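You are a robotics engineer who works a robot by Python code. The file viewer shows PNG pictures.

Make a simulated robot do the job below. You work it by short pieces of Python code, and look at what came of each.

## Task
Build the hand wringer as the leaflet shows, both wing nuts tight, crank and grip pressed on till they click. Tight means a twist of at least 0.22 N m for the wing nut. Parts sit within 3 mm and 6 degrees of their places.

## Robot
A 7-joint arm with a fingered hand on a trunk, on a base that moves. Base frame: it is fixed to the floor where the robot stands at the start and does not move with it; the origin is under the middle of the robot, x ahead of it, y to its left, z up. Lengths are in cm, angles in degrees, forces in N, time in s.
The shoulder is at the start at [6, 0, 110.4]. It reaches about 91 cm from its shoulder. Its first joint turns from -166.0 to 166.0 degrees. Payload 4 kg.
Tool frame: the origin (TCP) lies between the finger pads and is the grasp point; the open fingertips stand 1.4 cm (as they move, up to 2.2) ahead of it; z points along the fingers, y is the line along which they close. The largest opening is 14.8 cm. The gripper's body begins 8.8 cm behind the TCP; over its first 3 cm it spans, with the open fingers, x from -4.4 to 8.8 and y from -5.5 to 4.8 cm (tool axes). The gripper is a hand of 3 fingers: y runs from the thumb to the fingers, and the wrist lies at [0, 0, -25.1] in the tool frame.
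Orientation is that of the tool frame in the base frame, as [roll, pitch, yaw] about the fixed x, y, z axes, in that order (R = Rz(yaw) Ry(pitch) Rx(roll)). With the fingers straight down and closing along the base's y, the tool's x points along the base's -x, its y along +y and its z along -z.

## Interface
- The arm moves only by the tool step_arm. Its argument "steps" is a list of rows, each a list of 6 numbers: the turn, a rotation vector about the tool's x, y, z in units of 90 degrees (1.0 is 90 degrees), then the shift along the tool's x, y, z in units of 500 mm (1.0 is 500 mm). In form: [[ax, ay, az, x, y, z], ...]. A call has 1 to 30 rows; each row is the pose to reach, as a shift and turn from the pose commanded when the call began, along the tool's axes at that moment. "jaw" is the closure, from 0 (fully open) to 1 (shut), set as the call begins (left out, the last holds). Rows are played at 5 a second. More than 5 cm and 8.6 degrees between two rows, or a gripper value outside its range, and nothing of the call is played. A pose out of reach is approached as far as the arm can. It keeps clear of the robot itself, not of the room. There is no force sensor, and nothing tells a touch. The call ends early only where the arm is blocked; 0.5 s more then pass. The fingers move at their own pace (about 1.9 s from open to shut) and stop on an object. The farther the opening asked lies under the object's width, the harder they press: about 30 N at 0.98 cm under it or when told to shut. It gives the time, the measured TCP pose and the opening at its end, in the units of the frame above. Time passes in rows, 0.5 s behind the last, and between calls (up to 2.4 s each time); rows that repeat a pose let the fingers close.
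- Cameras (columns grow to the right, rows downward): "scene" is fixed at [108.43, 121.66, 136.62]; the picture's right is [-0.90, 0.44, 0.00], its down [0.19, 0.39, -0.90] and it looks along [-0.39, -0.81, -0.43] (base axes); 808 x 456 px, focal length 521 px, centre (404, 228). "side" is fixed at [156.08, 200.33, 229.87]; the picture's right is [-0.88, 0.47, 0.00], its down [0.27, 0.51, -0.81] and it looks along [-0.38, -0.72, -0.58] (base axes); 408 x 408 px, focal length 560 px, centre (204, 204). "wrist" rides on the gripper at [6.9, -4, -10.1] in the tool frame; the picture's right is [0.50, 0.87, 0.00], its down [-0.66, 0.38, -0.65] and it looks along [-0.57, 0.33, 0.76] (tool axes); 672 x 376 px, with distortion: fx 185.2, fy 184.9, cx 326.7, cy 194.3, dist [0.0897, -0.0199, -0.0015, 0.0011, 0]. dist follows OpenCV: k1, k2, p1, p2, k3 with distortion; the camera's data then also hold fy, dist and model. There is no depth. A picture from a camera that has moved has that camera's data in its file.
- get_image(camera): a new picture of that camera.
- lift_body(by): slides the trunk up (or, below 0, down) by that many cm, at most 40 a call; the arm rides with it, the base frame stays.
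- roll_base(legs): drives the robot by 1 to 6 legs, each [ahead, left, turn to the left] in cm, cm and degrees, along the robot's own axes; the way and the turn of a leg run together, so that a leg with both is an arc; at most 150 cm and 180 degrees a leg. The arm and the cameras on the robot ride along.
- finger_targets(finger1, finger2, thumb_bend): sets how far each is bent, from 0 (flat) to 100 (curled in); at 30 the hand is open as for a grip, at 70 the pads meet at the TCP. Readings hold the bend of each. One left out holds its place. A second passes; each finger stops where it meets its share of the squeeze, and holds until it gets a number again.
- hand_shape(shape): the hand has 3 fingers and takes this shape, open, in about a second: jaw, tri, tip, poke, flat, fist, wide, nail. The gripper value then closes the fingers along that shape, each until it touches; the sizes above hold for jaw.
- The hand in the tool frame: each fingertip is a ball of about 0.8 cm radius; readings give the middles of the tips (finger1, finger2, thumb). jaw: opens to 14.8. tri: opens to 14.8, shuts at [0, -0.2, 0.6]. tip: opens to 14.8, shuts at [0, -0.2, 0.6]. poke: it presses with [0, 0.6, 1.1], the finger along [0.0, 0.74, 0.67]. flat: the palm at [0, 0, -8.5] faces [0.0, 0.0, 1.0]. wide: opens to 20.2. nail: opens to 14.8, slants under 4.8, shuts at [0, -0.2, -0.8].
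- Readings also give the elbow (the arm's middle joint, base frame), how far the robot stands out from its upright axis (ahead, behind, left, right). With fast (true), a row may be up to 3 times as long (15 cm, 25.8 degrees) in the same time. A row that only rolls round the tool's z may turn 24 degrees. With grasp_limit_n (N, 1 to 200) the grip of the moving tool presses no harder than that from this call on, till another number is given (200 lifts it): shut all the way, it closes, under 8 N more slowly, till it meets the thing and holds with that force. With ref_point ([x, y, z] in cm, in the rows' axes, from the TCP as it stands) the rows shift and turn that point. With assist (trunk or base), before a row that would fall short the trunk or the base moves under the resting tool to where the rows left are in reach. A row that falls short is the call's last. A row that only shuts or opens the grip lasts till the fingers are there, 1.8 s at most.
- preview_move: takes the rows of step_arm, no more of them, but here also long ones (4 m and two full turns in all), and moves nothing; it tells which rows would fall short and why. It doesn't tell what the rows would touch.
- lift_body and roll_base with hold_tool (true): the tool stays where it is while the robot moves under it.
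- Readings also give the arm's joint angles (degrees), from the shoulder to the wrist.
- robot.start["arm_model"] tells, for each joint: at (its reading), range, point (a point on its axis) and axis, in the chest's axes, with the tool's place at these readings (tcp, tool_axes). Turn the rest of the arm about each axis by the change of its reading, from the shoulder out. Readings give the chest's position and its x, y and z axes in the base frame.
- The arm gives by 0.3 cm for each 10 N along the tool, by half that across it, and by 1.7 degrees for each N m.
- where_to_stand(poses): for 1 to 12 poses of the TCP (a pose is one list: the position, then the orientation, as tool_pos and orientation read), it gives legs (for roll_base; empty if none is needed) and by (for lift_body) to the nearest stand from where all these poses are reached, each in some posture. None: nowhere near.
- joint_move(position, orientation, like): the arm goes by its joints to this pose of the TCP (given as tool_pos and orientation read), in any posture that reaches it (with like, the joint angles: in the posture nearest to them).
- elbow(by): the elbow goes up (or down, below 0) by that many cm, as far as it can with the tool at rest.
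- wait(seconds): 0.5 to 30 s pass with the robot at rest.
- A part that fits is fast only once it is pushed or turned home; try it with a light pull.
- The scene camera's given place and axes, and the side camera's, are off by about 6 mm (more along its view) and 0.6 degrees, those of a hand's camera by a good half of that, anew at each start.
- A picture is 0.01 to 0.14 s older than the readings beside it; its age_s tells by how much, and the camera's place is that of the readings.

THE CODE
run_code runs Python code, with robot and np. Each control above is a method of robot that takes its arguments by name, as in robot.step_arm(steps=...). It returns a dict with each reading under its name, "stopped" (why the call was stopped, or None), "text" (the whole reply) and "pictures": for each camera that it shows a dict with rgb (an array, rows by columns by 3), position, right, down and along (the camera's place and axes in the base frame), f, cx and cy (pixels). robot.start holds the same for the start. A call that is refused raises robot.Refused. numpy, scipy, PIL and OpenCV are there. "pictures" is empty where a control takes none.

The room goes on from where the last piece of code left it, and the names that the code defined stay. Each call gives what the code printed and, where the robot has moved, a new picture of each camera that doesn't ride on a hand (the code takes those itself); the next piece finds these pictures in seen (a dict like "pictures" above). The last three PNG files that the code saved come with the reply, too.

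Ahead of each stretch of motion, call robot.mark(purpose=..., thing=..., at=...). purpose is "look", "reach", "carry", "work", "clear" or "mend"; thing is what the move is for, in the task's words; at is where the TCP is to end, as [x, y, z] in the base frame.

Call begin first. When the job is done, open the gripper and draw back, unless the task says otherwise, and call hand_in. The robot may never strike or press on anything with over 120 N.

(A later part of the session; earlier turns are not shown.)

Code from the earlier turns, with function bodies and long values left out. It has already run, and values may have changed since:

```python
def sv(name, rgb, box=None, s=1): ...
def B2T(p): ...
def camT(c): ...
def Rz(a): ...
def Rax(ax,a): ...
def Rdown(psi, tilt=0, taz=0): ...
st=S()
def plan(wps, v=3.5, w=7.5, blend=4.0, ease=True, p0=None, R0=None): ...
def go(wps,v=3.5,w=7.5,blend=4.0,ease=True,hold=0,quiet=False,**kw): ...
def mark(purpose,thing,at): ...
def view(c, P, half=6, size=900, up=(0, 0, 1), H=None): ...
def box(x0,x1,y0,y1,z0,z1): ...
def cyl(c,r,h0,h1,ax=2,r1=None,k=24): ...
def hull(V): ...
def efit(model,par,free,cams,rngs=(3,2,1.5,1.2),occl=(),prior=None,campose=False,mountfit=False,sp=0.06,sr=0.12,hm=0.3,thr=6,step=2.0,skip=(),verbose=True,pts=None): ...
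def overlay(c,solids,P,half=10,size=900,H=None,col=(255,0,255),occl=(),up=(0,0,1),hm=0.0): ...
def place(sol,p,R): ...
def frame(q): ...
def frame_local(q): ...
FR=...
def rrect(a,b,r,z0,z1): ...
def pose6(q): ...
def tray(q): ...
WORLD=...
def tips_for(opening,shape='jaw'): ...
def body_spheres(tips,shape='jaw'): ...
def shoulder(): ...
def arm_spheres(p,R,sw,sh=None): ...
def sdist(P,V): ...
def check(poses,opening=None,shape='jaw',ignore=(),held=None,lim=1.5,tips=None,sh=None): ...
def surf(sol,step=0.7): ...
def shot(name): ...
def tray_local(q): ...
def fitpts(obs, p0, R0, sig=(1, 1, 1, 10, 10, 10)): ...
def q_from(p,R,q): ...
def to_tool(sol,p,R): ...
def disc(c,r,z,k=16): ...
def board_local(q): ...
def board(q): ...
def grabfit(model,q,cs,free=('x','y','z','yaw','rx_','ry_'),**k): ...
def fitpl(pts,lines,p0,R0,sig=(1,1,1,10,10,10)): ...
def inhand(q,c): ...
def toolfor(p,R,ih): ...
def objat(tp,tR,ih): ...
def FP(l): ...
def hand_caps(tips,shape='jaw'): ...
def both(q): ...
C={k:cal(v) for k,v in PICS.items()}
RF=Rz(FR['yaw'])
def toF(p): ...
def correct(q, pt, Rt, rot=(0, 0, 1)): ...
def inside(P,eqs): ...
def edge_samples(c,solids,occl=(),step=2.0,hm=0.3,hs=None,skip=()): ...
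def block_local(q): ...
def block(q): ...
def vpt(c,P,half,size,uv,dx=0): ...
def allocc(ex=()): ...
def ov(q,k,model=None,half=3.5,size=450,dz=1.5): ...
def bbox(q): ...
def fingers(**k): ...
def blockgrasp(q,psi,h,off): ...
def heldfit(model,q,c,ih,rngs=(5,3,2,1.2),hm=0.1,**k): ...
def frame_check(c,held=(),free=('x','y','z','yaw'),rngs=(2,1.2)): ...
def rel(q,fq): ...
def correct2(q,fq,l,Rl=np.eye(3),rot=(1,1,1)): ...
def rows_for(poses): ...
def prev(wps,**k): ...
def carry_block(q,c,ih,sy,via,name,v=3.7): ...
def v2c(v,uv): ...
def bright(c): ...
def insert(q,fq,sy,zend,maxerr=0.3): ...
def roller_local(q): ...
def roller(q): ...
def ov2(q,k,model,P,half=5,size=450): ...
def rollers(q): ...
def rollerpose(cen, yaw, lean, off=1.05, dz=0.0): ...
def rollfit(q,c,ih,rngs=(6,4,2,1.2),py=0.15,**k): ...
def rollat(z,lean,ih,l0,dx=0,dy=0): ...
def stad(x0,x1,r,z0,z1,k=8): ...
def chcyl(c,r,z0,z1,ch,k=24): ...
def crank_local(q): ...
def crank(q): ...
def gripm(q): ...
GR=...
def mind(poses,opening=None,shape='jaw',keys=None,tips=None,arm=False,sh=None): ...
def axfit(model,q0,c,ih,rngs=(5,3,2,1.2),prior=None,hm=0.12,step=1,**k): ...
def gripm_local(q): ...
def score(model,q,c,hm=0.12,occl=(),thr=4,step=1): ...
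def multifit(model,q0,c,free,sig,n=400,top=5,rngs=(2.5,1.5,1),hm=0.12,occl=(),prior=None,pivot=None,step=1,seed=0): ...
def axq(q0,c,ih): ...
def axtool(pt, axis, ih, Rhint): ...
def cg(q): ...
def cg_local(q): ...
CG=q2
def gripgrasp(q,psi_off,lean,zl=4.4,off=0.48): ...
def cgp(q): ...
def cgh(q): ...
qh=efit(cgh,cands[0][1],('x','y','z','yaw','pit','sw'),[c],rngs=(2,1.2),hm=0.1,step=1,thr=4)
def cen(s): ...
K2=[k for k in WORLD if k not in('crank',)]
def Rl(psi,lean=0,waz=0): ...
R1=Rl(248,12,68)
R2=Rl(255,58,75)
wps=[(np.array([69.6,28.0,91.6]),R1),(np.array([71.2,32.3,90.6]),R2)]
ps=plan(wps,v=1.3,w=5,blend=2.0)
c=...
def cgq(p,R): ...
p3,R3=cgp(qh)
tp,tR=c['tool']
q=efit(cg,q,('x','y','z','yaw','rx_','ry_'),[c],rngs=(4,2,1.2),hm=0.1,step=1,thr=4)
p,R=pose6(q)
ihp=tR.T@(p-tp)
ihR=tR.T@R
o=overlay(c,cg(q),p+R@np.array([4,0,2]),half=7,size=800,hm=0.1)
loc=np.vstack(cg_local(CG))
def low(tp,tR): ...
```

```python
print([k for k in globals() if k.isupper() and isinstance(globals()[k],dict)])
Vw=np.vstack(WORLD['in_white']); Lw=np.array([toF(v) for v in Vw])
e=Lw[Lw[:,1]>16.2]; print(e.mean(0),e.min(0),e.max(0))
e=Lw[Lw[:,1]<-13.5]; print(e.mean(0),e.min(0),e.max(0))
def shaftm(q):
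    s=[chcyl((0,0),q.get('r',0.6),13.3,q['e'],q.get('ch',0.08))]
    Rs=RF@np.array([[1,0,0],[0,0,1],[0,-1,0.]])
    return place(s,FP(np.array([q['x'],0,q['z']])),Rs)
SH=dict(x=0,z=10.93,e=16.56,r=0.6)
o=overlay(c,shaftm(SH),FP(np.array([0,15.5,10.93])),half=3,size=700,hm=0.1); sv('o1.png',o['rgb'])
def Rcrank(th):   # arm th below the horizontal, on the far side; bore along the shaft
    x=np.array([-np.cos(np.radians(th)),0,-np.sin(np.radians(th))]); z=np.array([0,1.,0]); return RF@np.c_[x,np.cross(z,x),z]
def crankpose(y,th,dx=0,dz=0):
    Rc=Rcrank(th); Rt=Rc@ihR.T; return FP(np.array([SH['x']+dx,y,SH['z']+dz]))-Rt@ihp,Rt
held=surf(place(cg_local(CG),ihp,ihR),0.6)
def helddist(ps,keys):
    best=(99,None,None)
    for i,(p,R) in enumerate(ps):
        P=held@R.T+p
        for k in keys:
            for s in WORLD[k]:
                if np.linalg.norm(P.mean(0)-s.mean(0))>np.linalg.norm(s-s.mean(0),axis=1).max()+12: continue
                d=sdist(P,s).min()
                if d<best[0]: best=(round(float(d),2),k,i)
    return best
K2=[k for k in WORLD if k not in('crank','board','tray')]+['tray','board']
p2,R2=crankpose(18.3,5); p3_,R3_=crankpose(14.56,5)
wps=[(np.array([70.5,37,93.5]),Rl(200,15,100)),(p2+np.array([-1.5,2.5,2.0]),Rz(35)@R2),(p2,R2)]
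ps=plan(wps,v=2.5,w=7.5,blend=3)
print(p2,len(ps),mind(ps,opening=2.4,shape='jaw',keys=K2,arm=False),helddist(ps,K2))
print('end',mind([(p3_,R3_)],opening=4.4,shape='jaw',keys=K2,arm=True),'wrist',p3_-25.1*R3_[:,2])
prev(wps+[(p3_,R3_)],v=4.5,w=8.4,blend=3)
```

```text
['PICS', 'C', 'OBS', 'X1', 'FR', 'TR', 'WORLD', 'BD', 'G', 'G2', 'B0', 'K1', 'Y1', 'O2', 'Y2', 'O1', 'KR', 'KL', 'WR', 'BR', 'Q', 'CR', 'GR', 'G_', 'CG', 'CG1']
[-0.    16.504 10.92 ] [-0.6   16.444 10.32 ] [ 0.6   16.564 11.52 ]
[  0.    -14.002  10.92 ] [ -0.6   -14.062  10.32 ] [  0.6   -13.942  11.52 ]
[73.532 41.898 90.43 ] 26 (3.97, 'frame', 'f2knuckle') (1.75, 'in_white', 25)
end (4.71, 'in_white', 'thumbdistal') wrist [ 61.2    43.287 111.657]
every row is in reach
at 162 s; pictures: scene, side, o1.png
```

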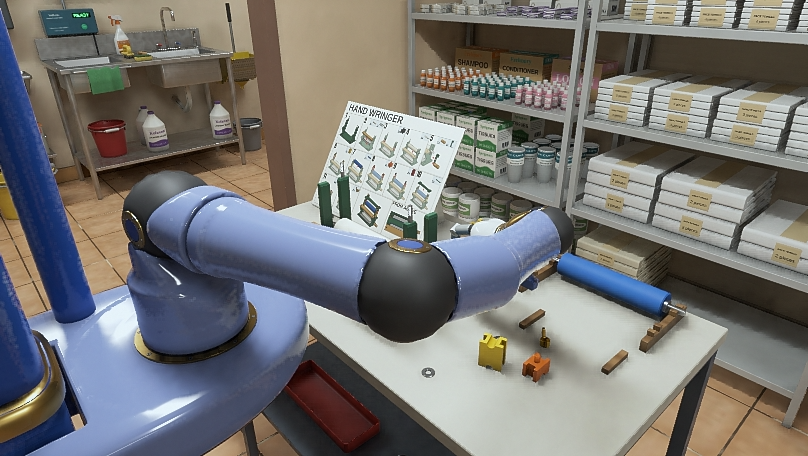

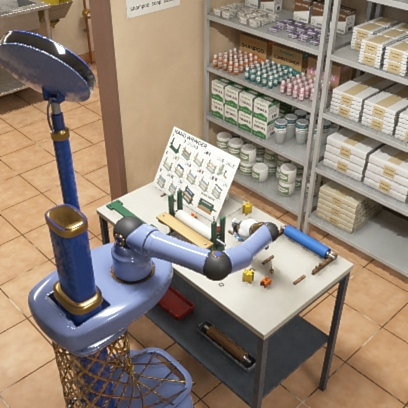

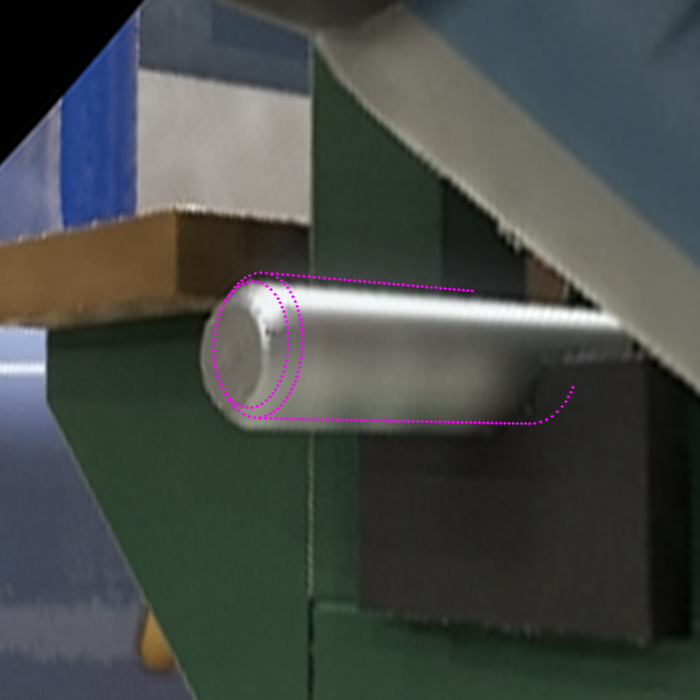

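```python
mark('carry','crank onto the roller shaft',p3_)
go(wps,v=2.5,w=7.5,blend=3)
c=shot('m5'); sv('m5.png',c['rgb'][::-1,::-1],s=2)
print(st.last['opening'],st.last['fingertips'])
def crankfit(c,rngs=(4,2,1.2)):
    tp,tR=c['tool']
    p,R=tp+tR@ihp,tR@ihR
    def mod(d):
        Rd=Rax((1,0,0),d['a'])@Rax((0,1,0),d['b'])@Rax((0,0,1),d['g'])
        return place(cg_local(CG),p+np.array([d['x'],d['y'],d['z']]),Rd@R)
    d=efit(mod,dict(x=0.,y=0.,z=0.,a=0.,b=0.,g=0.),('x','y','z','a','b','g'),[c],rngs=rngs,hm=0.1,step=1,thr=4)
    Rd=Rax((1,0,0),d['a'])@Rax((0,1,0),d['b'])@Rax((0,0,1),d['g'])
    return p+np.array([d['x'],d['y'],d['z']]),Rd@R
pc,Rc=crankfit(c)
print('hub local',toF(pc),'axis',RF.T@Rc[:,2])
o=overlay(c,place(cg_local(CG),pc,Rc)+shaftm(SH),FP(np.array([0,17,10.93])),half=4,size=900,hm=0.1); sv('o1.png',o['rgb'])
```

```text
t=168.1 T-pos [73.57 41.81 90.42] err [ 0.04 -0.08 -0.01] rot err [0.2 0.1 0.2] open 2.34 bend [72.0, 70.0, 62.0] J [32.2, 62.0, 25.4, 59.7, -17.6, 94.2, -18.3] stopped: None
2.34 [[0.12, 0.81, 0.32], [-0.93, 0.72, 0.13], [0.07, -2.37, 0.6]]
x=0.198(0.01) y=0.280(0.01) z=-0.172(0.02) a=-0.732(0.17) b=2.641(0.19) g=2.547(0.06)
   m5 735 med|e|=0.21 
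hub local [ 0.19  18.586 10.779] axis [-0.048  0.999 -0.006]
at 168 s; pictures: scene, side, m5.png, o1.png
```

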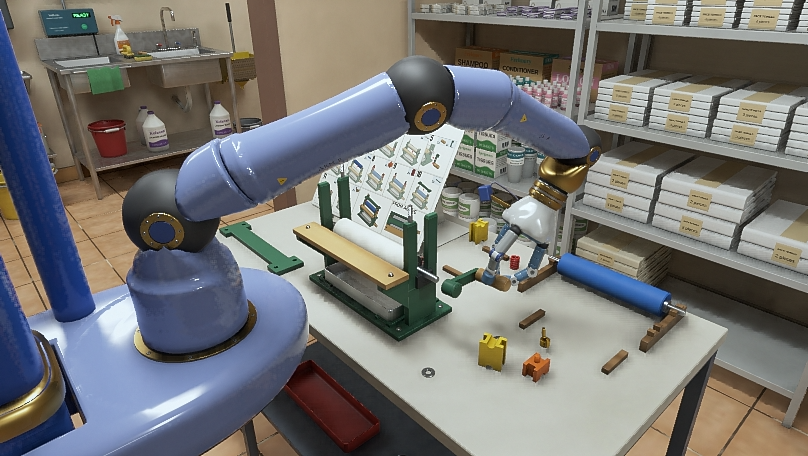

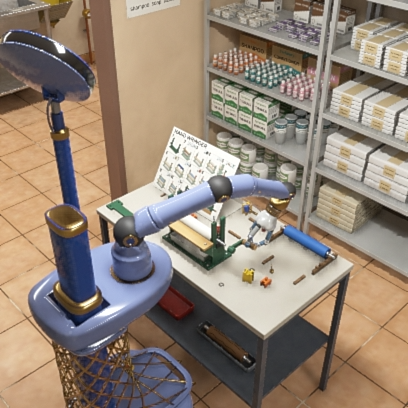

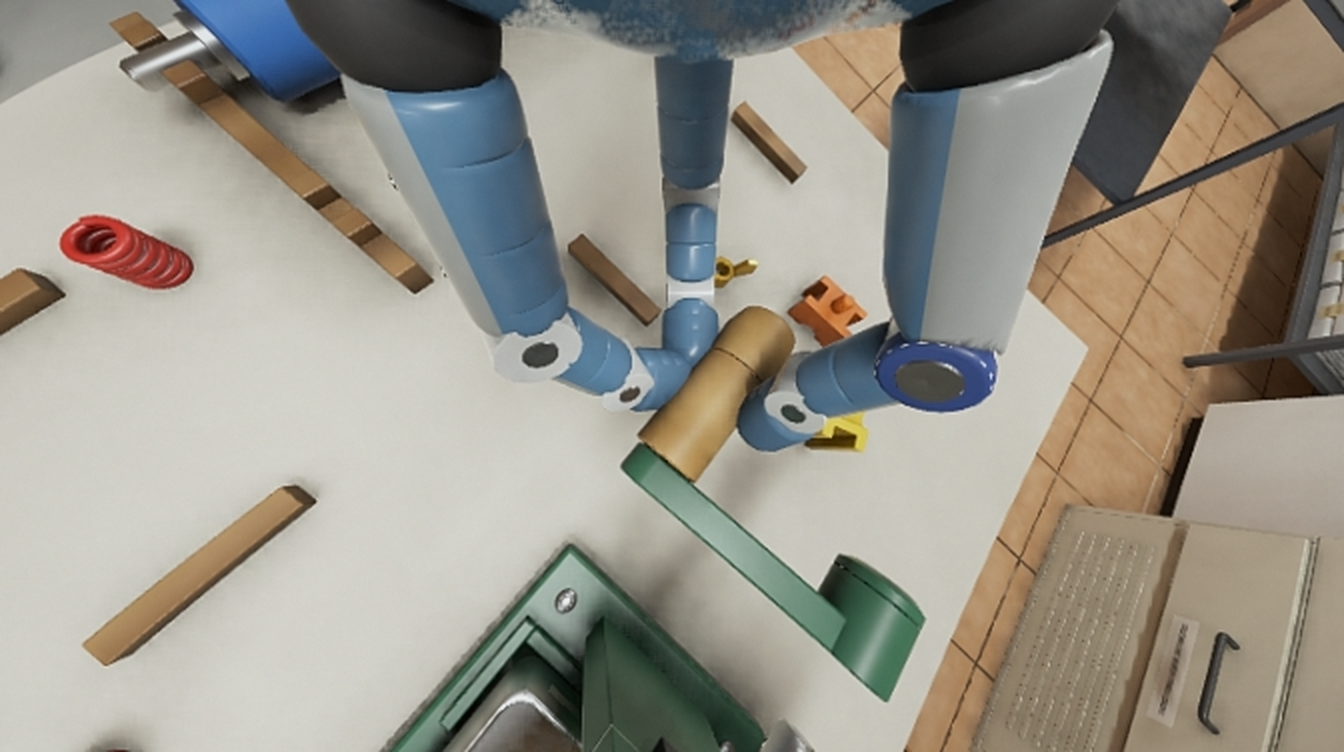

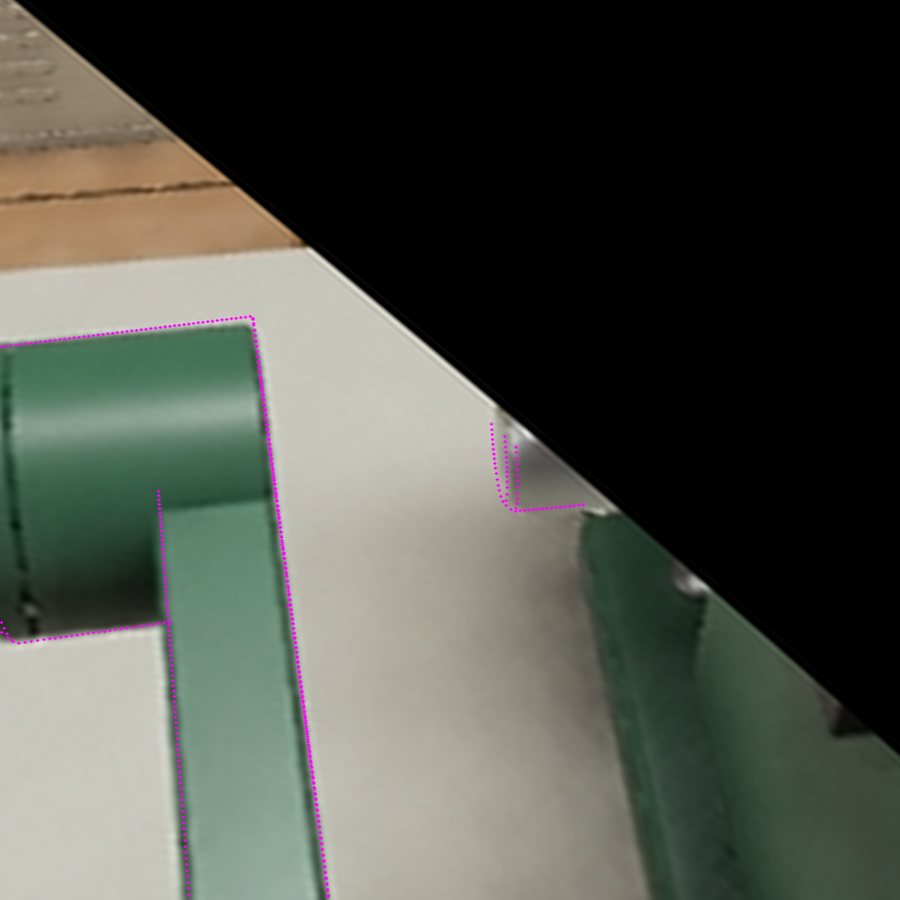

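```python
import copy
def scenecal(n=4):
    ims=[robot.get_image(camera='scene')['pictures']['scene'] for _ in range(n)]
    s=camT(ims[0]); s['rgb']=np.mean([i['rgb'].astype(float) for i in ims],0).round().astype(np.uint8); return s
sc=scenecal()
print(sc.keys())
def whole(q):
    p,R=pose6(q)
    p0,R0=pose6(FR)
    sol=WORLD['frame']+WORLD['board']+shaftm(dict(SH,ch=0.15))
    return place(place(sol,-R0.T@p0,R0.T),p,R)
fq=efit(whole,dict(FR,rx_=0.,ry_=0.),('x','y','z','yaw'),[sc],rngs=(5,3,2,1.2),hm=0,step=1,thr=6)
p,R=pose6(fq); p0,R0=pose6(FR)
# move the camera so that the frame sits where the wrist camera measured it
Rd=R0@R.T
sc2=dict(sc); sc2['position']=p0+Rd@(np.array(sc['position'])-p)
for k in('right','down','along'): sc2[k]=Rd@np.array(sc[k])
sc2={k:v for k,v in sc2.items() if k in sc}
o=overlay(sc2,place(cg_local(CG),pc,Rc)+shaftm(dict(SH,ch=0.15))+WORLD['frame'],FP(np.array([-1,18,10.93])),half=7,size=1000,hm=0.0); sv('o1.png',o['rgb'])
o=overlay(c,place(cg_local(CG),pc,Rc)+WORLD['frame'],FP(np.array([-5,18,8])),half=8,size=1000,hm=0.1); sv('o2.png',o['rgb'])
```

```text
dict_keys(['position', 'right', 'down', 'along', 'f', 'cx', 'cy', 'age_s', 'rgb'])
x=82.679(0.05) y=19.267(0.06) z=79.212(0.05) yaw=1.652(0.05)
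   None 1653 med|e|=0.33
at 168 s; pictures: o1.png, o2.png
```

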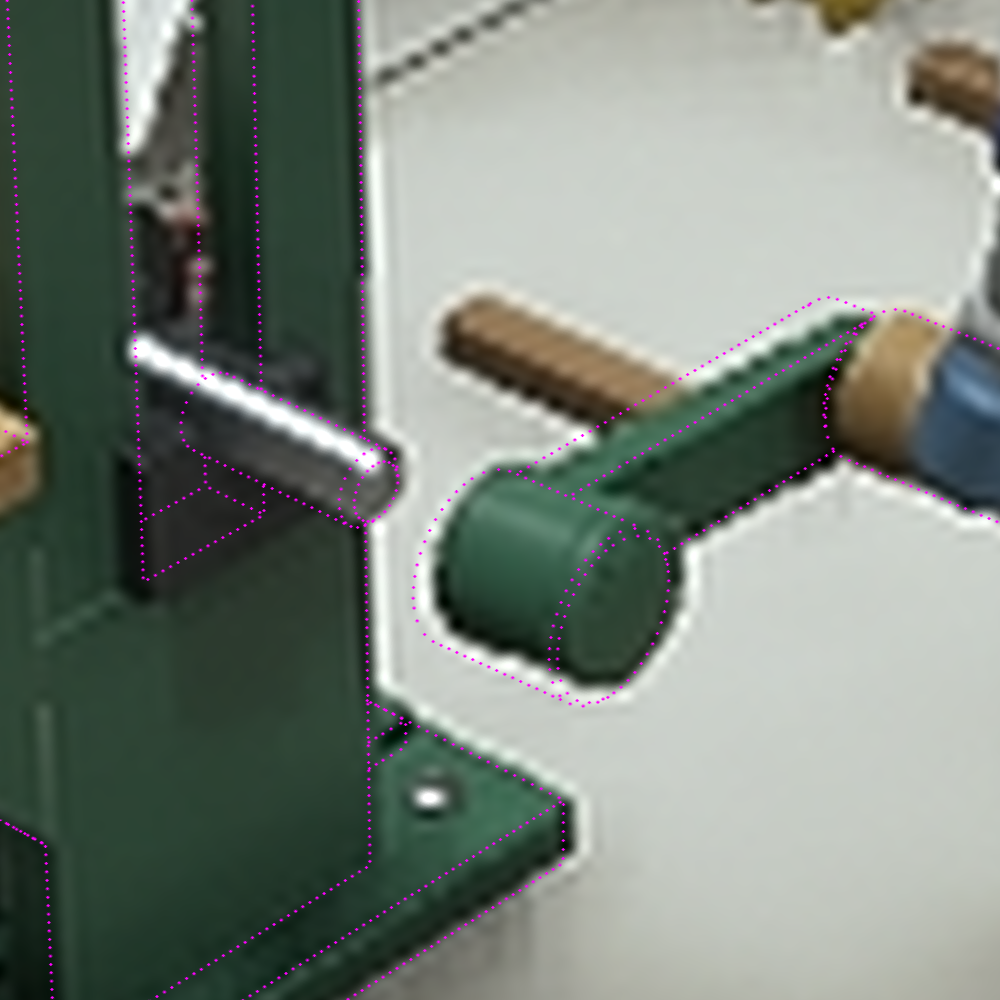

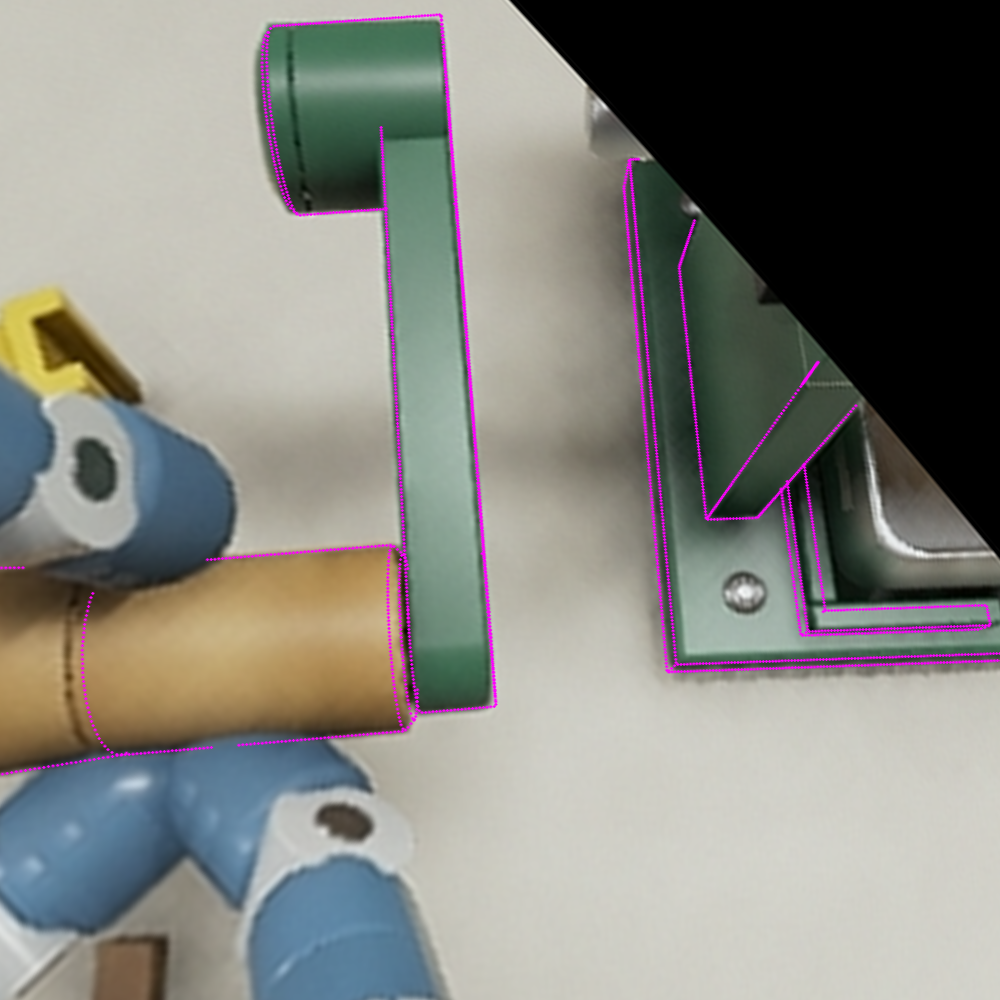

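```python
def tie(cam,free=('x','y','z','yaw'),rngs=(4,2,1.2),hm=0.3,occl=(),prior=None,model=None):
    fq=efit(model or whole,dict(FR,rx_=0.,ry_=0.),free,[cam],rngs=rngs,hm=hm,step=1,thr=6,occl=occl,prior=prior)
    p,R=pose6(fq); p0,R0=pose6(FR); Rd=R0@R.T
    c2=dict(cam); c2['position']=p0+Rd@(np.array(cam['position'])-p)
    for k in('right','down','along'): c2[k]=Rd@np.array(cam[k])
    if 'tool' in cam: c2['tool']=(p0+Rd@(cam['tool'][0]-p),Rd@cam['tool'][1])
    return c2
print(c.keys())
c2=tie(c,occl=place(cg_local(CG),pc,Rc))
print(c2['position']-c['position'])
def crankfit2(cams,p,R,rngs=(3,2,1.2),ext=()):
    def mod(d):
        Rd=Rax((1,0,0),d['a'])@Rax((0,1,0),d['b'])@Rax((0,0,1),d['g'])
        return place(cg_local({**CG,**{k:d[k] for k in ext}}),p+np.array([d['x'],d['y'],d['z']]),Rd@R)
    d=efit(mod,dict(x=0.,y=0.,z=0.,a=0.,b=0.,g=0.,**{k:CG[k] for k in ext}),('x','y','z','a','b','g')+tuple(ext),cams,rngs=rngs,hm=0.1,step=1,thr=4)
    Rd=Rax((1,0,0),d['a'])@Rax((0,1,0),d['b'])@Rax((0,0,1),d['g'])
    return p+np.array([d['x'],d['y'],d['z']]),Rd@R,d
for cams,ext in (([c2],()),([c2]+[sc2]*3,()),([c2]+[sc2]*3,('l','hr','hh','aw','at','er'))):
    p_,R_,d=crankfit2(cams,pc,Rc,ext=ext); print('hub',toF(p_),'axis',RF.T@R_[:,2])
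CGe={**CG,**{k:d[k] for k in ext}}
o=overlay(sc2,place(cg_local(CGe),p_,R_)+shaftm(dict(SH,ch=0.15)),FP(np.array([-1,18,10.93])),half=5,size=900,hm=0.0); sv('o1.png',o['rgb'])
o=overlay(c2,place(cg_local(CGe),p_,R_)+WORLD['frame']+shaftm(dict(SH,ch=0.15)),FP(np.array([-4,18,8])),half=8,size=1000,hm=0.1); sv('o2.png',o['rgb'])
```

```text
dict_keys(['position', 'right', 'down', 'along', 'f', 'cx', 'cy', 'fy', 'dist', 'model', 'age_s', 'rgb', 'cmd', 'meas', 'tips', 'name', 'raw', 'tool', '_sm'])
Traceback (most recent call last):
  File "code30", line 103, in efit
    S_,P,Tn=edge_samples(c,sol,occl,step,hm,hs,skip)
            ~~~~~~~~~~~~^^^^^^^^^^^^^^^^^^^^^^^^^^^^
  File "code52", line 8, in edge_samples
    S_,P,Tn=_es(c,solids,list(occl)+list(c.get('occl',[])),step,hm,hs,tuple(skip)+tuple(c.get('skip',())))
            ~~~^^^^^^^^^^^^^^^^^^^^^^^^^^^^^^^^^^^^^^^^^^^^^^^^^^^^^^^^^^^^^^^^^^^^^^^^^^^^^^^^^^^^^^^^^^^
  File "code30", line 71, in edge_samples
    ok&=~occluded(pos,P,[h[0] for h in hs]+list(occl)); ok&=~hand_occ(c,P,hm)
         ~~~~~~~~^^^^^^^^^^^^^^^^^^^^^^^^^^^^^^^^^^^^^
  File "code30", line 23, in occluded
    num=-(eq[:,:3]@pos+eq[:,3]+eps); den=D@eq[:,:3].T
                       ~~^^^^^
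IndexError: index 3 is out of bounds for axis 1 with size 3
at 168 s; pictures: none, as the robot has not moved
```

```python
def eqs(sol): return [hull(s)[0] for s in sol]
c2=tie(c,occl=eqs(place(cg_local(CG),pc,Rc)))
print(c2['position']-c['position'])
def crankfit2(cams,p,R,rngs=(3,2,1.2),ext=()):
    def mod(d):
        Rd=Rax((1,0,0),d['a'])@Rax((0,1,0),d['b'])@Rax((0,0,1),d['g'])
        return place(cg_local({**CG,**{k:d[k] for k in ext}}),p+np.array([d['x'],d['y'],d['z']]),Rd@R)
    d=efit(mod,dict(x=0.,y=0.,z=0.,a=0.,b=0.,g=0.,**{k:CG[k] for k in ext}),('x','y','z','a','b','g')+tuple(ext),cams,rngs=rngs,hm=0.1,step=1,thr=4)
    Rd=Rax((1,0,0),d['a'])@Rax((0,1,0),d['b'])@Rax((0,0,1),d['g'])
    return p+np.array([d['x'],d['y'],d['z']]),Rd@R,d
for cams,ext in (([c2],()),([c2]+[sc2]*3,()),([c2]+[sc2]*3,('l','hr','hh','aw','at','er'))):
    p_,R_,d=crankfit2(cams,pc,Rc,ext=ext); print('hub',toF(p_),'axis',RF.T@R_[:,2])
CGe={**CG,**{k:d[k] for k in ext}}
o=overlay(sc2,place(cg_local(CGe),p_,R_)+shaftm(dict(SH,ch=0.15)),FP(np.array([-1,18,10.93])),half=5,size=900,hm=0.0); sv('o1.png',o['rgb'])
o=overlay(c2,place(cg_local(CGe),p_,R_)+WORLD['frame']+shaftm(dict(SH,ch=0.15)),FP(np.array([-4,18,8])),half=8,size=1000,hm=0.1); sv('o2.png',o['rgb'])
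```

```text
x=82.633(0.02) y=19.900(0.01) z=79.652(0.05) yaw=0.703(0.10)
   m5 501 med|e|=0.48 
[-0.196  0.127  0.378]
x=-0.174(0.01) y=0.154(0.01) z=0.304(0.02) a=1.982(0.45) b=-0.996(0.31) g=0.186(0.09)
   m5 611 med|e|=0.28 
hub [ 0.018 18.743 11.083] axis [-0.051  0.998  0.028]
x=-0.094(0.01) y=0.198(0.01) z=0.189(0.01) a=3.730(0.24) b=-2.667(0.15) g=0.528(0.08)
   m5 600 med|e|=0.37 
   None 272 med|e|=0.30 
   None 272 med|e|=0.30 
   None 272 med|e|=0.30 
hub [ 0.099 18.786 10.968] axis [-0.057  0.997  0.056]
x=-0.086(0.01) y=0.187(0.01) z=0.162(0.01) a=3.806(0.24) b=-2.611(0.17) g=0.388(0.09) l=7.799(0.02) hr=1.318(0.01) hh=2.267(0.02) aw=0.851(0.02) at=0.929(0.01) er=0.992(0.02)
   m5 601 med|e|=0.23 
   None 259 med|e|=0.25 
   None 259 med|e|=0.25 
   None 259 med|e|=0.25 
hub [ 0.107 18.774 10.941] axis [-0.054  0.997  0.058]
at 168 s; pictures: o1.png, o2.png
```

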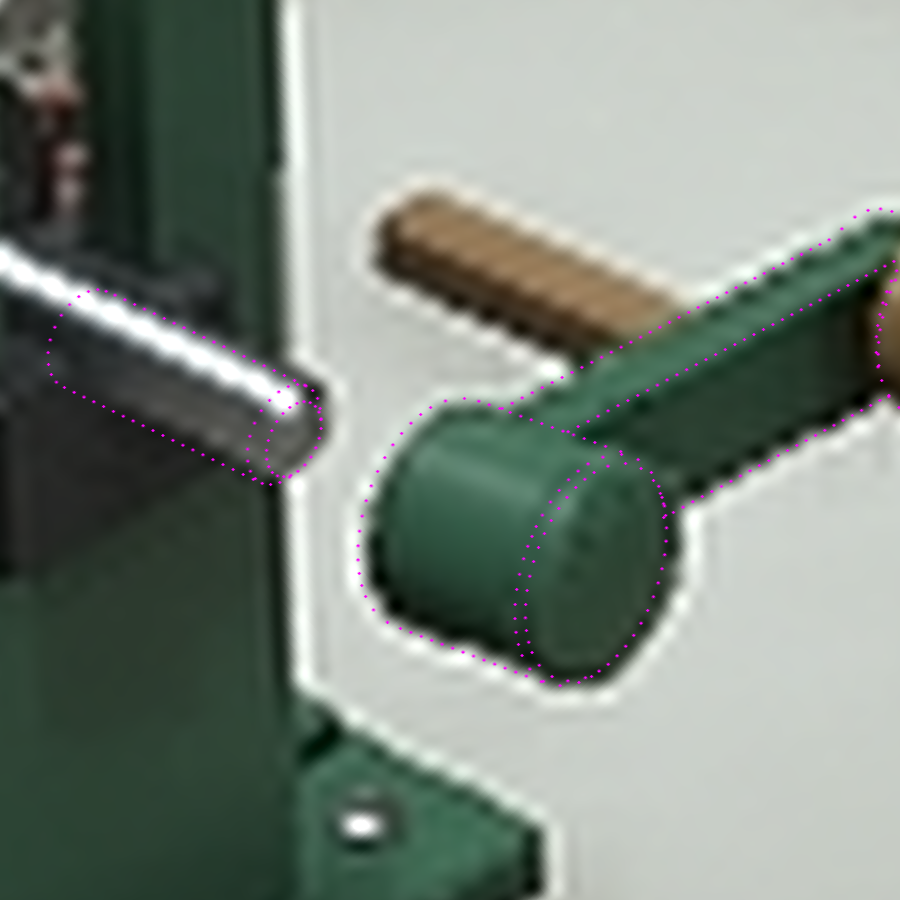

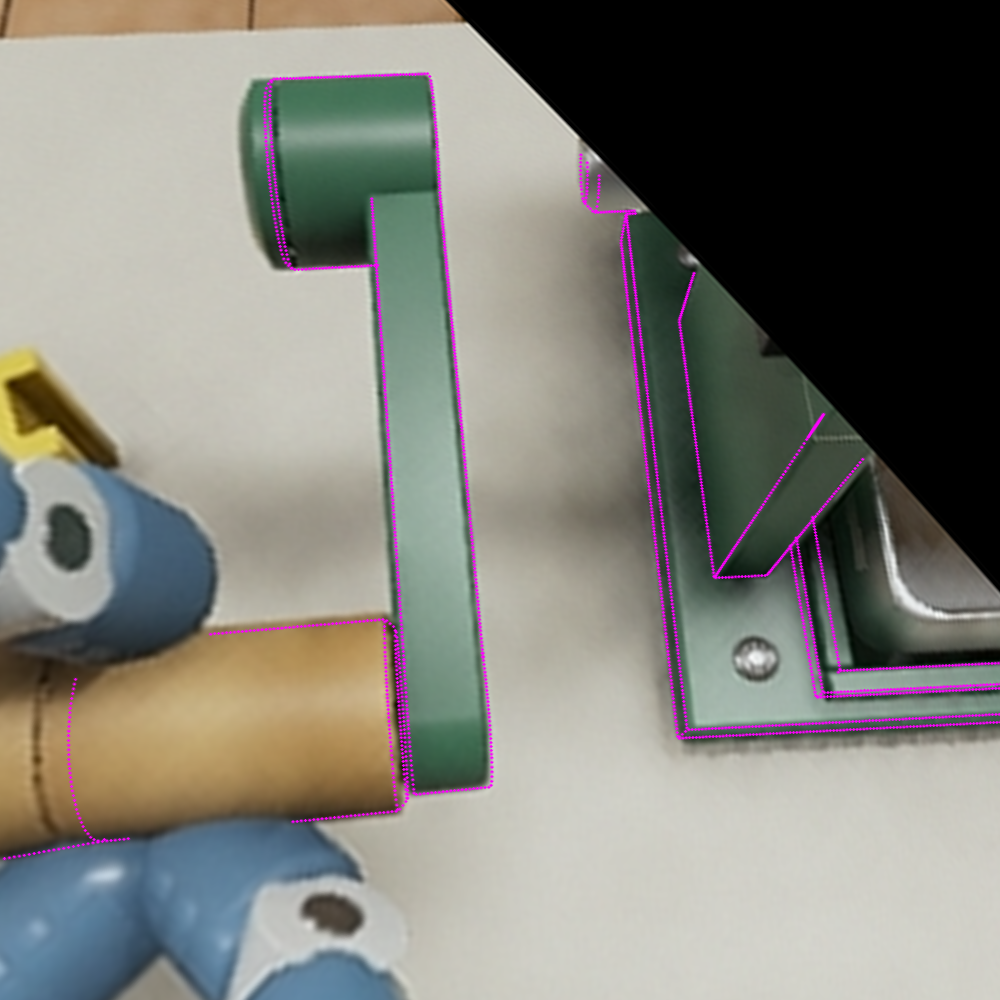

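```python
from scipy.spatial.transform import Rotation as Rot
ph=FP(np.array([0.06,18.68,10.94])); ax=RF@np.array([-0.05,1,0.025]); ax/=np.linalg.norm(ax)
tgt=RF[:,1]; w_=np.cross(ax,tgt); Rd=Rot.from_rotvec(w_).as_matrix()
tp,tR=c['tool']
def at(y): 
    return FP(np.array([0,y,10.93]))+Rd@(tp-ph),Rd@tR
print(tp-st.p)
mark('work','crank onto the roller shaft',at(14.9)[0])
go([at(17.3)],v=0.7,w=1.5,ease=False)
c=shot('m6')
go([at(15.95)],v=0.35,ease=False)
c=shot('m7'); 
vs=[]
for k in('m6','m7'):
    vs.append(view(C[k],FP(np.array([-1,17,10.93])),half=4,size=700)['rgb'])
sv('o1.png',np.hstack(vs))
print(st.last['fingertips'])
sc=scenecal(2); s3=dict(sc2,rgb=sc['rgb']); s3.pop('_sm',None)
sv('o2.png',view(s3,FP(np.array([-1,17,10.93])),half=5,size=700)['rgb'])
sv('o3.png',np.hstack([C[k]['rgb'][::-1,::-1][140:376,280:480] for k in('m5','m6','m7')]),s=2.5)
```

```text
[-0.025 -0.022  0.062]
t=168.7 T-pos [73.57 40.99 90.33] err [-0.06  0.07 -0.06] rot err [-0.   0.1  0.1] open 2.34 bend [72.0, 70.0, 62.0] J [32.8, 61.7, 25.8, 61.1, -15.4, 93.3, -16.2] stopped: None
t=169.9 T-pos [73.68 39.69 90.26] err [ 0.04  0.13 -0.13] rot err [ 0.1 -0.   0.4] open 2.34 bend [71.0, 71.0, 61.0] J [33.0, 61.1, 27.9, 63.0, -16.2, 92.7, -14.3] stopped: None
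[[0.12, 0.81, 0.32], [-0.84, 0.67, 0.03], [0.07, -2.37, 0.6]]
at 170 s; pictures: scene, side, o1.png, o2.png, o3.png
```

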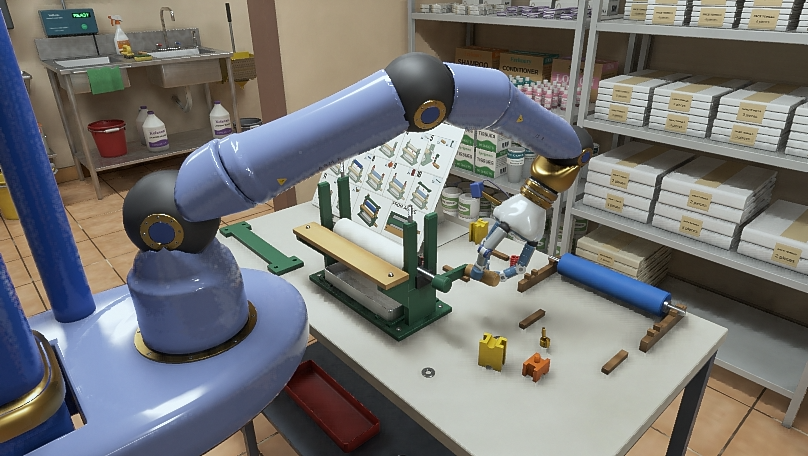

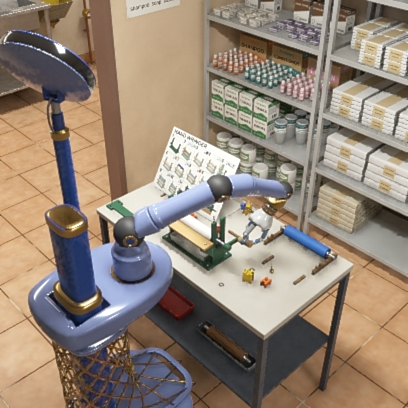

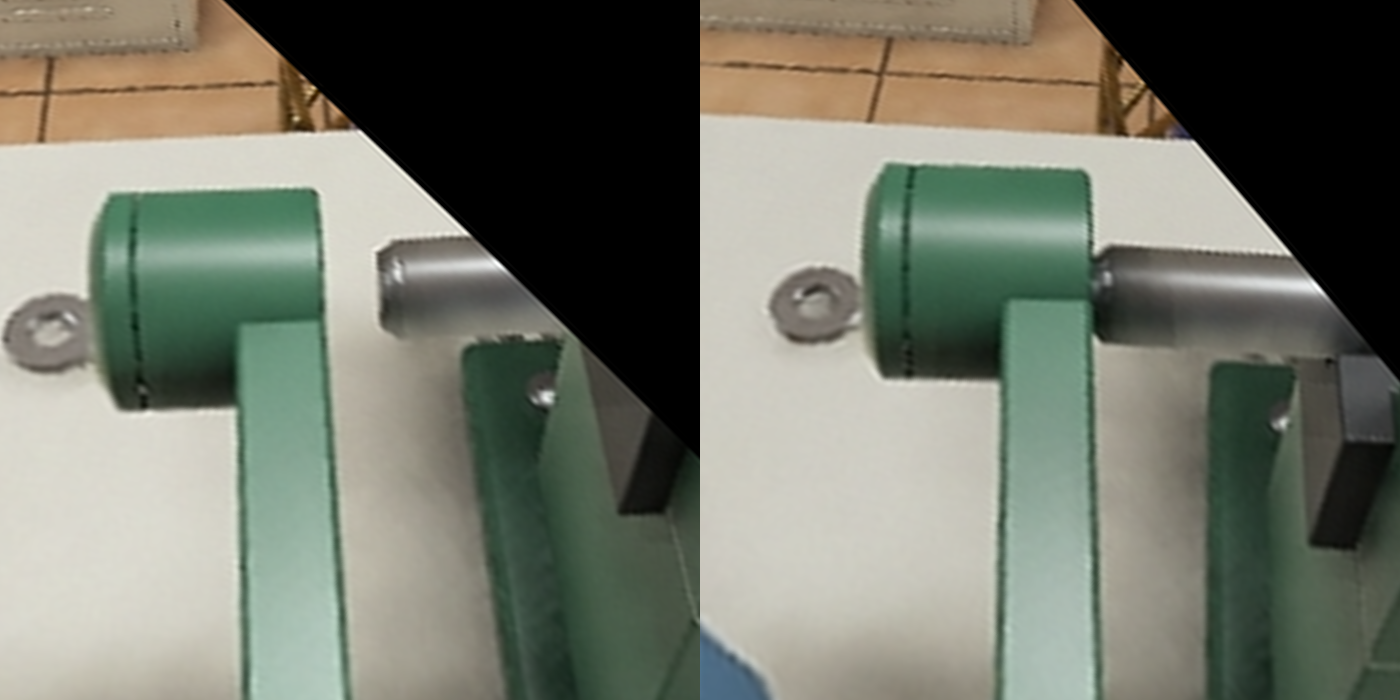

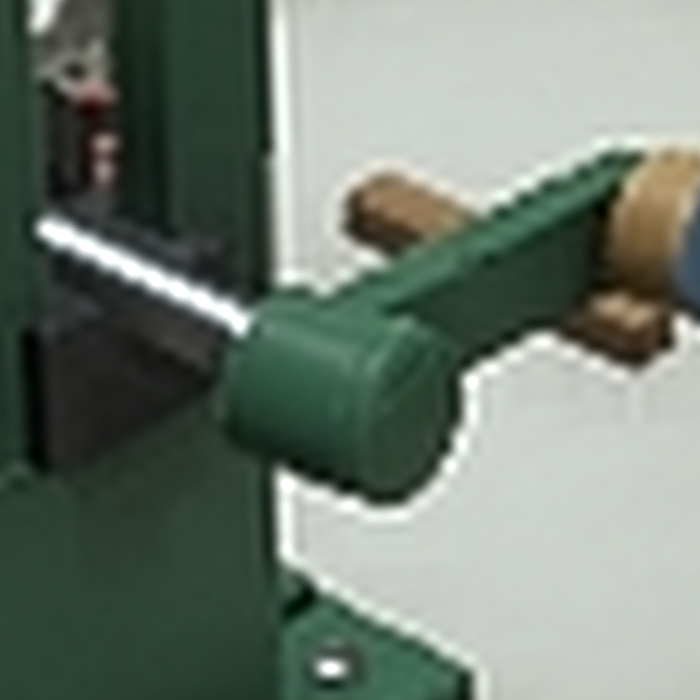

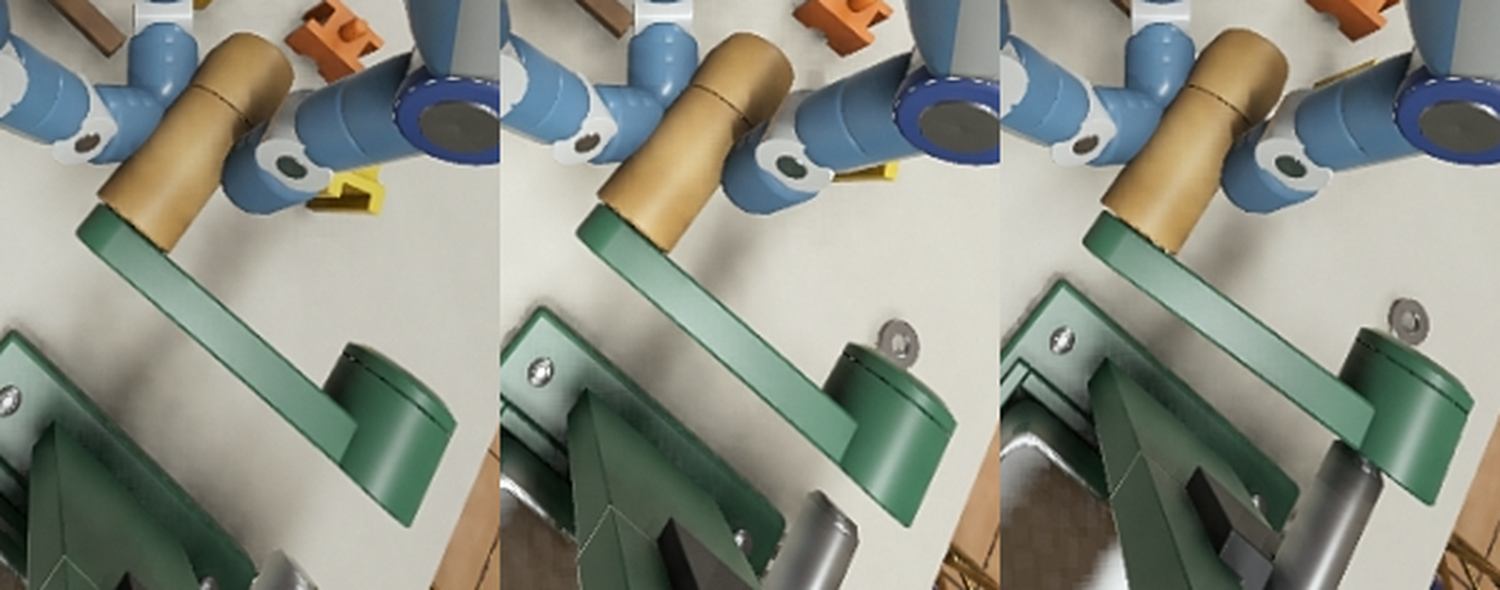

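```python
def cg_local(q):
    l=q.get('l',7.7); hr=q.get('hr',1.3); hh=q.get('hh',2.45); aw=q.get('aw',0.85); at=q.get('at',1.02); er=q.get('er',0.95); hs=q.get('hs',2.15); hd=q.get('hd',0.25)
    a=np.linspace(0,2*np.pi,24,endpoint=False); ring=lambda r,z: np.c_[r*np.cos(a),r*np.sin(a),np.full(24,z)]
    s=[cyl((0,0),hr,0,hs),np.vstack([ring(hr,hs),ring(hr,hh),ring(hr*0.6,hh+hd*0.72),ring(hr*0.15,hh+hd)]), box(0.9,l,-aw,aw,0,at), cyl((l,0),er,0,at)]
    g=gripm_local({**GR,'r':q.get('gr',1.19),'h':q.get('gh',6.12)})[0:1]
    ga=np.vstack([ring(1.12,0),ring(1.19,0.1),ring(1.19,1.0),ring(1.05,2.8),ring(1.1,3.8)])
    gb=np.vstack([ring(1.12,3.8),ring(1.28,5.2),ring(1.14,5.9),ring(0.9,6.12)])
    return s+place([ga,gb],np.array([l,0,at+q.get('gap',0.0)]),np.eye(3))
CG.update(hs=2.15,hd=0.25,hh=2.42)
c6,c7=C['m6'],C['m7']
s3=dict(sc2,rgb=scenecal(4)['rgb']); s3.pop('_sm',None)
def hubonly(d):
    Rd=Rax((1,0,0),d['a'])@Rax((0,1,0),d['b'])@Rax((0,0,1),d['g'])
    return place(cg_local({**CG,**{k:d[k] for k in d if k in CG and k not in 'xyz'}}),FP(np.array([d['x'],d['y'],d['z']])),Rd@Rcrank(5))
def hs_(d): return hubonly(d)+shaftm(dict(x=d['sx'],z=d['sz'],e=d['e'],r=d['r'],ch=0.16))
for nm,cc,d0 in (('m6',c6,dict(y=17.2,g=0)),('m7',c7,dict(y=16.6,g=4,x=0.3))):
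    d=dict(x=0.,y=17.2,z=10.85,a=0.,b=0.,g=0.,sx=0.,sz=10.93,e=16.5,r=0.6); d.update(d0)
    d=efit(hs_,d,('x','y','z','a','b','g','sx','e','r'),[cc],rngs=(4,2,1.2),hm=0.1,step=1,thr=4)
    globals()['d_'+nm]=d
    o=overlay(cc,hs_(d),FP(np.array([-3,17.5,10.93])),half=6,size=900,hm=0.1); sv(nm+'_o.png',o['rgb'])
    print('cam local',toF(cc['position']))
o=overlay(s3,hs_(d),FP(np.array([-1,17,10.93])),half=4,size=900,hm=0.0); sv('o1.png',o['rgb'])
```

```text
x=0.054(0.01) y=17.287(0.01) z=10.688(0.02) a=1.000(0.37) b=1.337(0.26) g=0.296(0.08) sx=-0.177(0.01) e=16.621(0.01) r=0.630(0.01)
   m6 757 med|e|=0.27 
cam local [-9.875 17.568 22.274]
x=0.392(0.01) y=16.706(0.01) z=10.699(0.02) a=0.278(0.35) b=0.747(0.22) g=4.639(0.08) sx=-0.114(0.01) e=16.599(0.02) r=0.588(0.01)
   m7 779 med|e|=0.28 
cam local [-9.777 16.291 22.175]
at 170 s; pictures: m6_o.png, m7_o.png, o1.png
```

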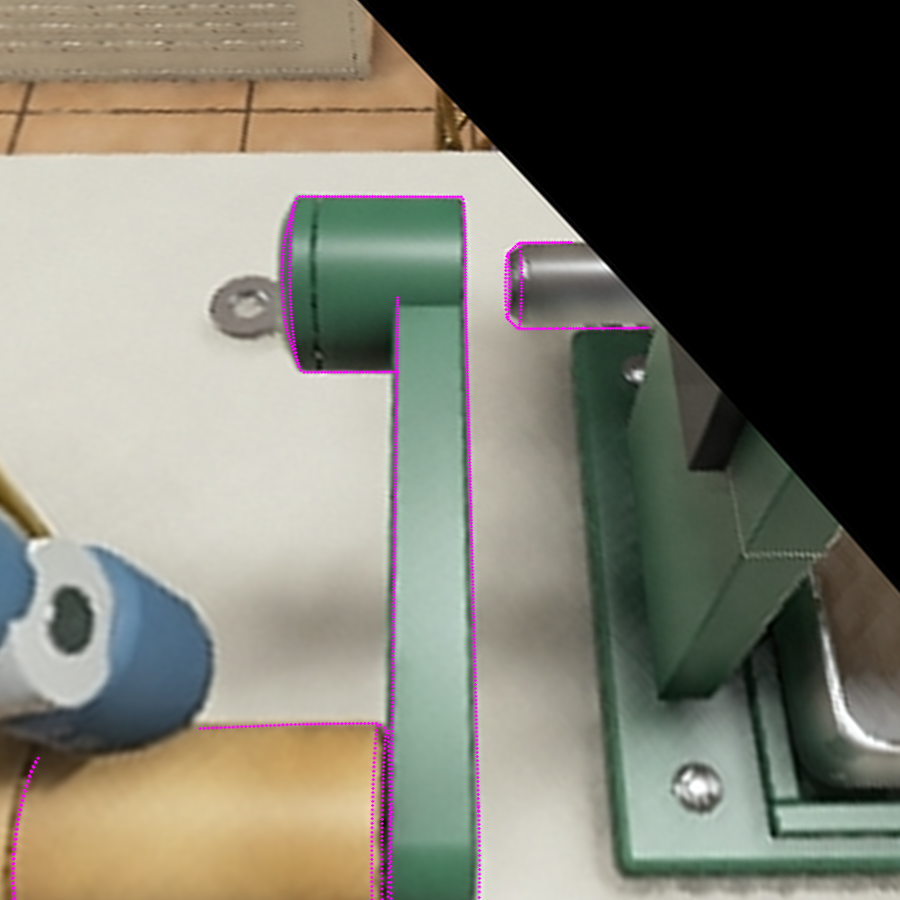

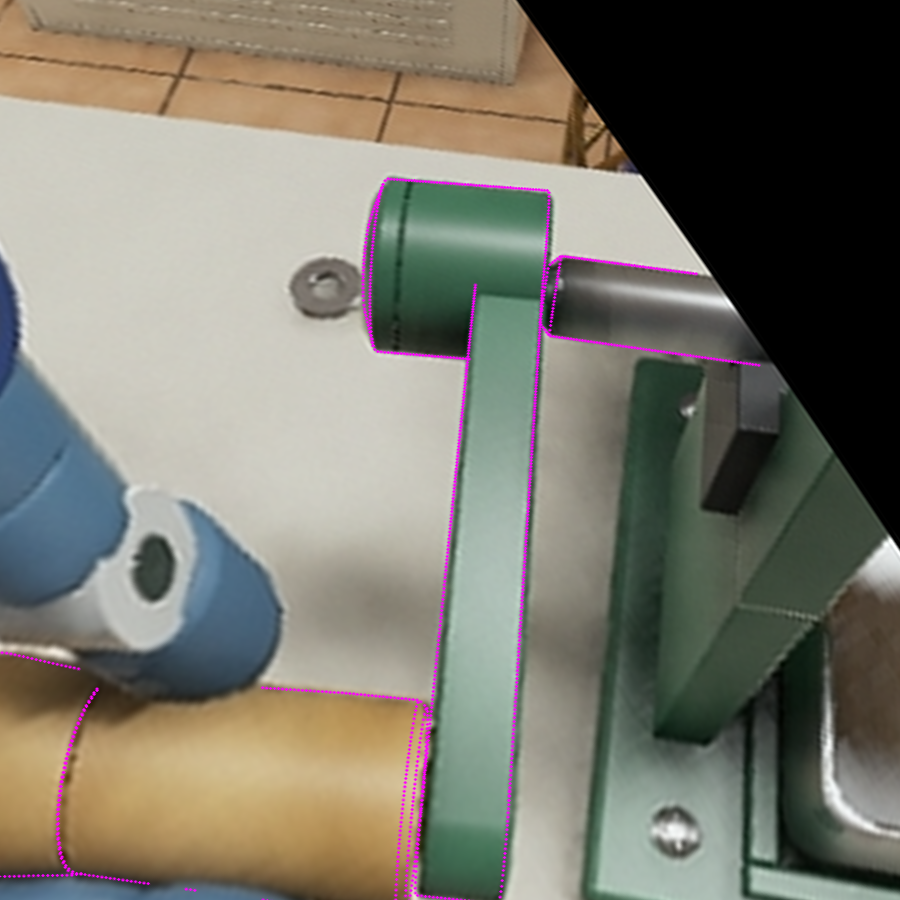

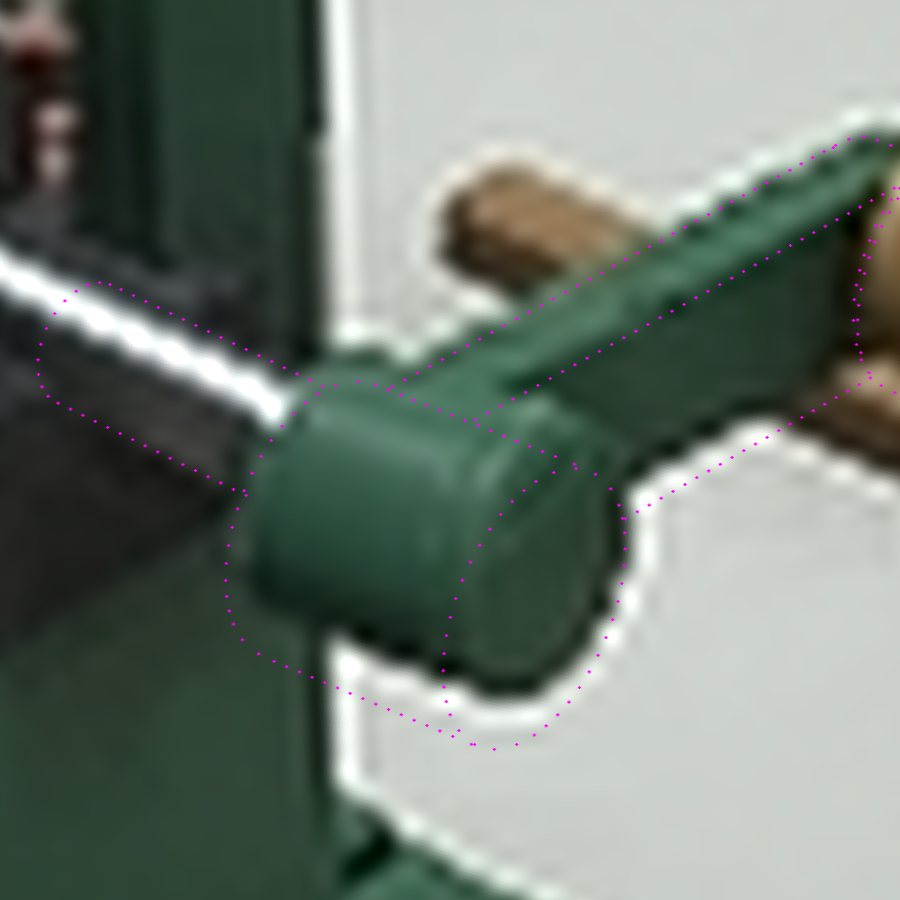

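```python
camL=toF(c7['position'])
def slide(d0,t):
    d=dict(d0); v=np.array([d0['x'],d0['y'],d0['z']])-camL; v/=np.linalg.norm(v)
    d['x'],d['y'],d['z']=np.array([d0['x'],d0['y'],d0['z']])+t*v; return d
def m_(k):
    d=slide(d_m7,k['t']); d['y']+=k['dy']; d['a']+=k['a']; d['b']+=k['b']; return hubonly(d)
k=efit(m_,dict(t=-0.4,dy=0.,a=0.,b=0.),('t','dy','a','b'),[s3],rngs=(2,1.5,1),hm=0,step=0.7,thr=5,occl=())
dd=slide(d_m7,k['t']); print({a:round(float(b),3) for a,b in dd.items()})
o=overlay(s3,m_(k)+shaftm(dict(SH,ch=0.16)),FP(np.array([-1,17,10.93])),half=4,size=900,hm=0.0); sv('o1.png',o['rgb'])
ks=efit(lambda k:shaftm(dict(x=-0.63*k['t'],z=10.93+0.78*k['t'],e=k['e'],r=k['r'],ch=0.16)),dict(t=0.,e=16.56,r=0.6),('t','e'),[sc2],rngs=(1.5,1),hm=0,step=0.5,thr=4)
o=overlay(sc2,shaftm(dict(SH,ch=0.16)),FP(np.array([0,16,10.93])),half=2.5,size=900,hm=0.0); o['rgb']=(255*(o['rgb']/255.)**0.6).astype(np.uint8); sv('o2.png',o['rgb'])
v=view(c7,FP(np.array([0,16.6,10.93])),half=1.6,size=800); sv('o3.png',v['rgb'])
```

```text
t=-0.305(0.03) dy=-0.044(0.03) a=2.573(0.53) b=-1.051(0.30)
   None 339 med|e|=0.32 
{'x': 0.19, 'y': 16.698, 'z': 10.927, 'a': 0.278, 'b': 0.747, 'g': 4.639, 'sx': -0.114, 'sz': 10.93, 'e': 16.599, 'r': 0.588}
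t=0.012(0.03) e=16.654(0.06)
   None 100 med|e|=0.46
at 170 s; pictures: o1.png, o2.png, o3.png
```

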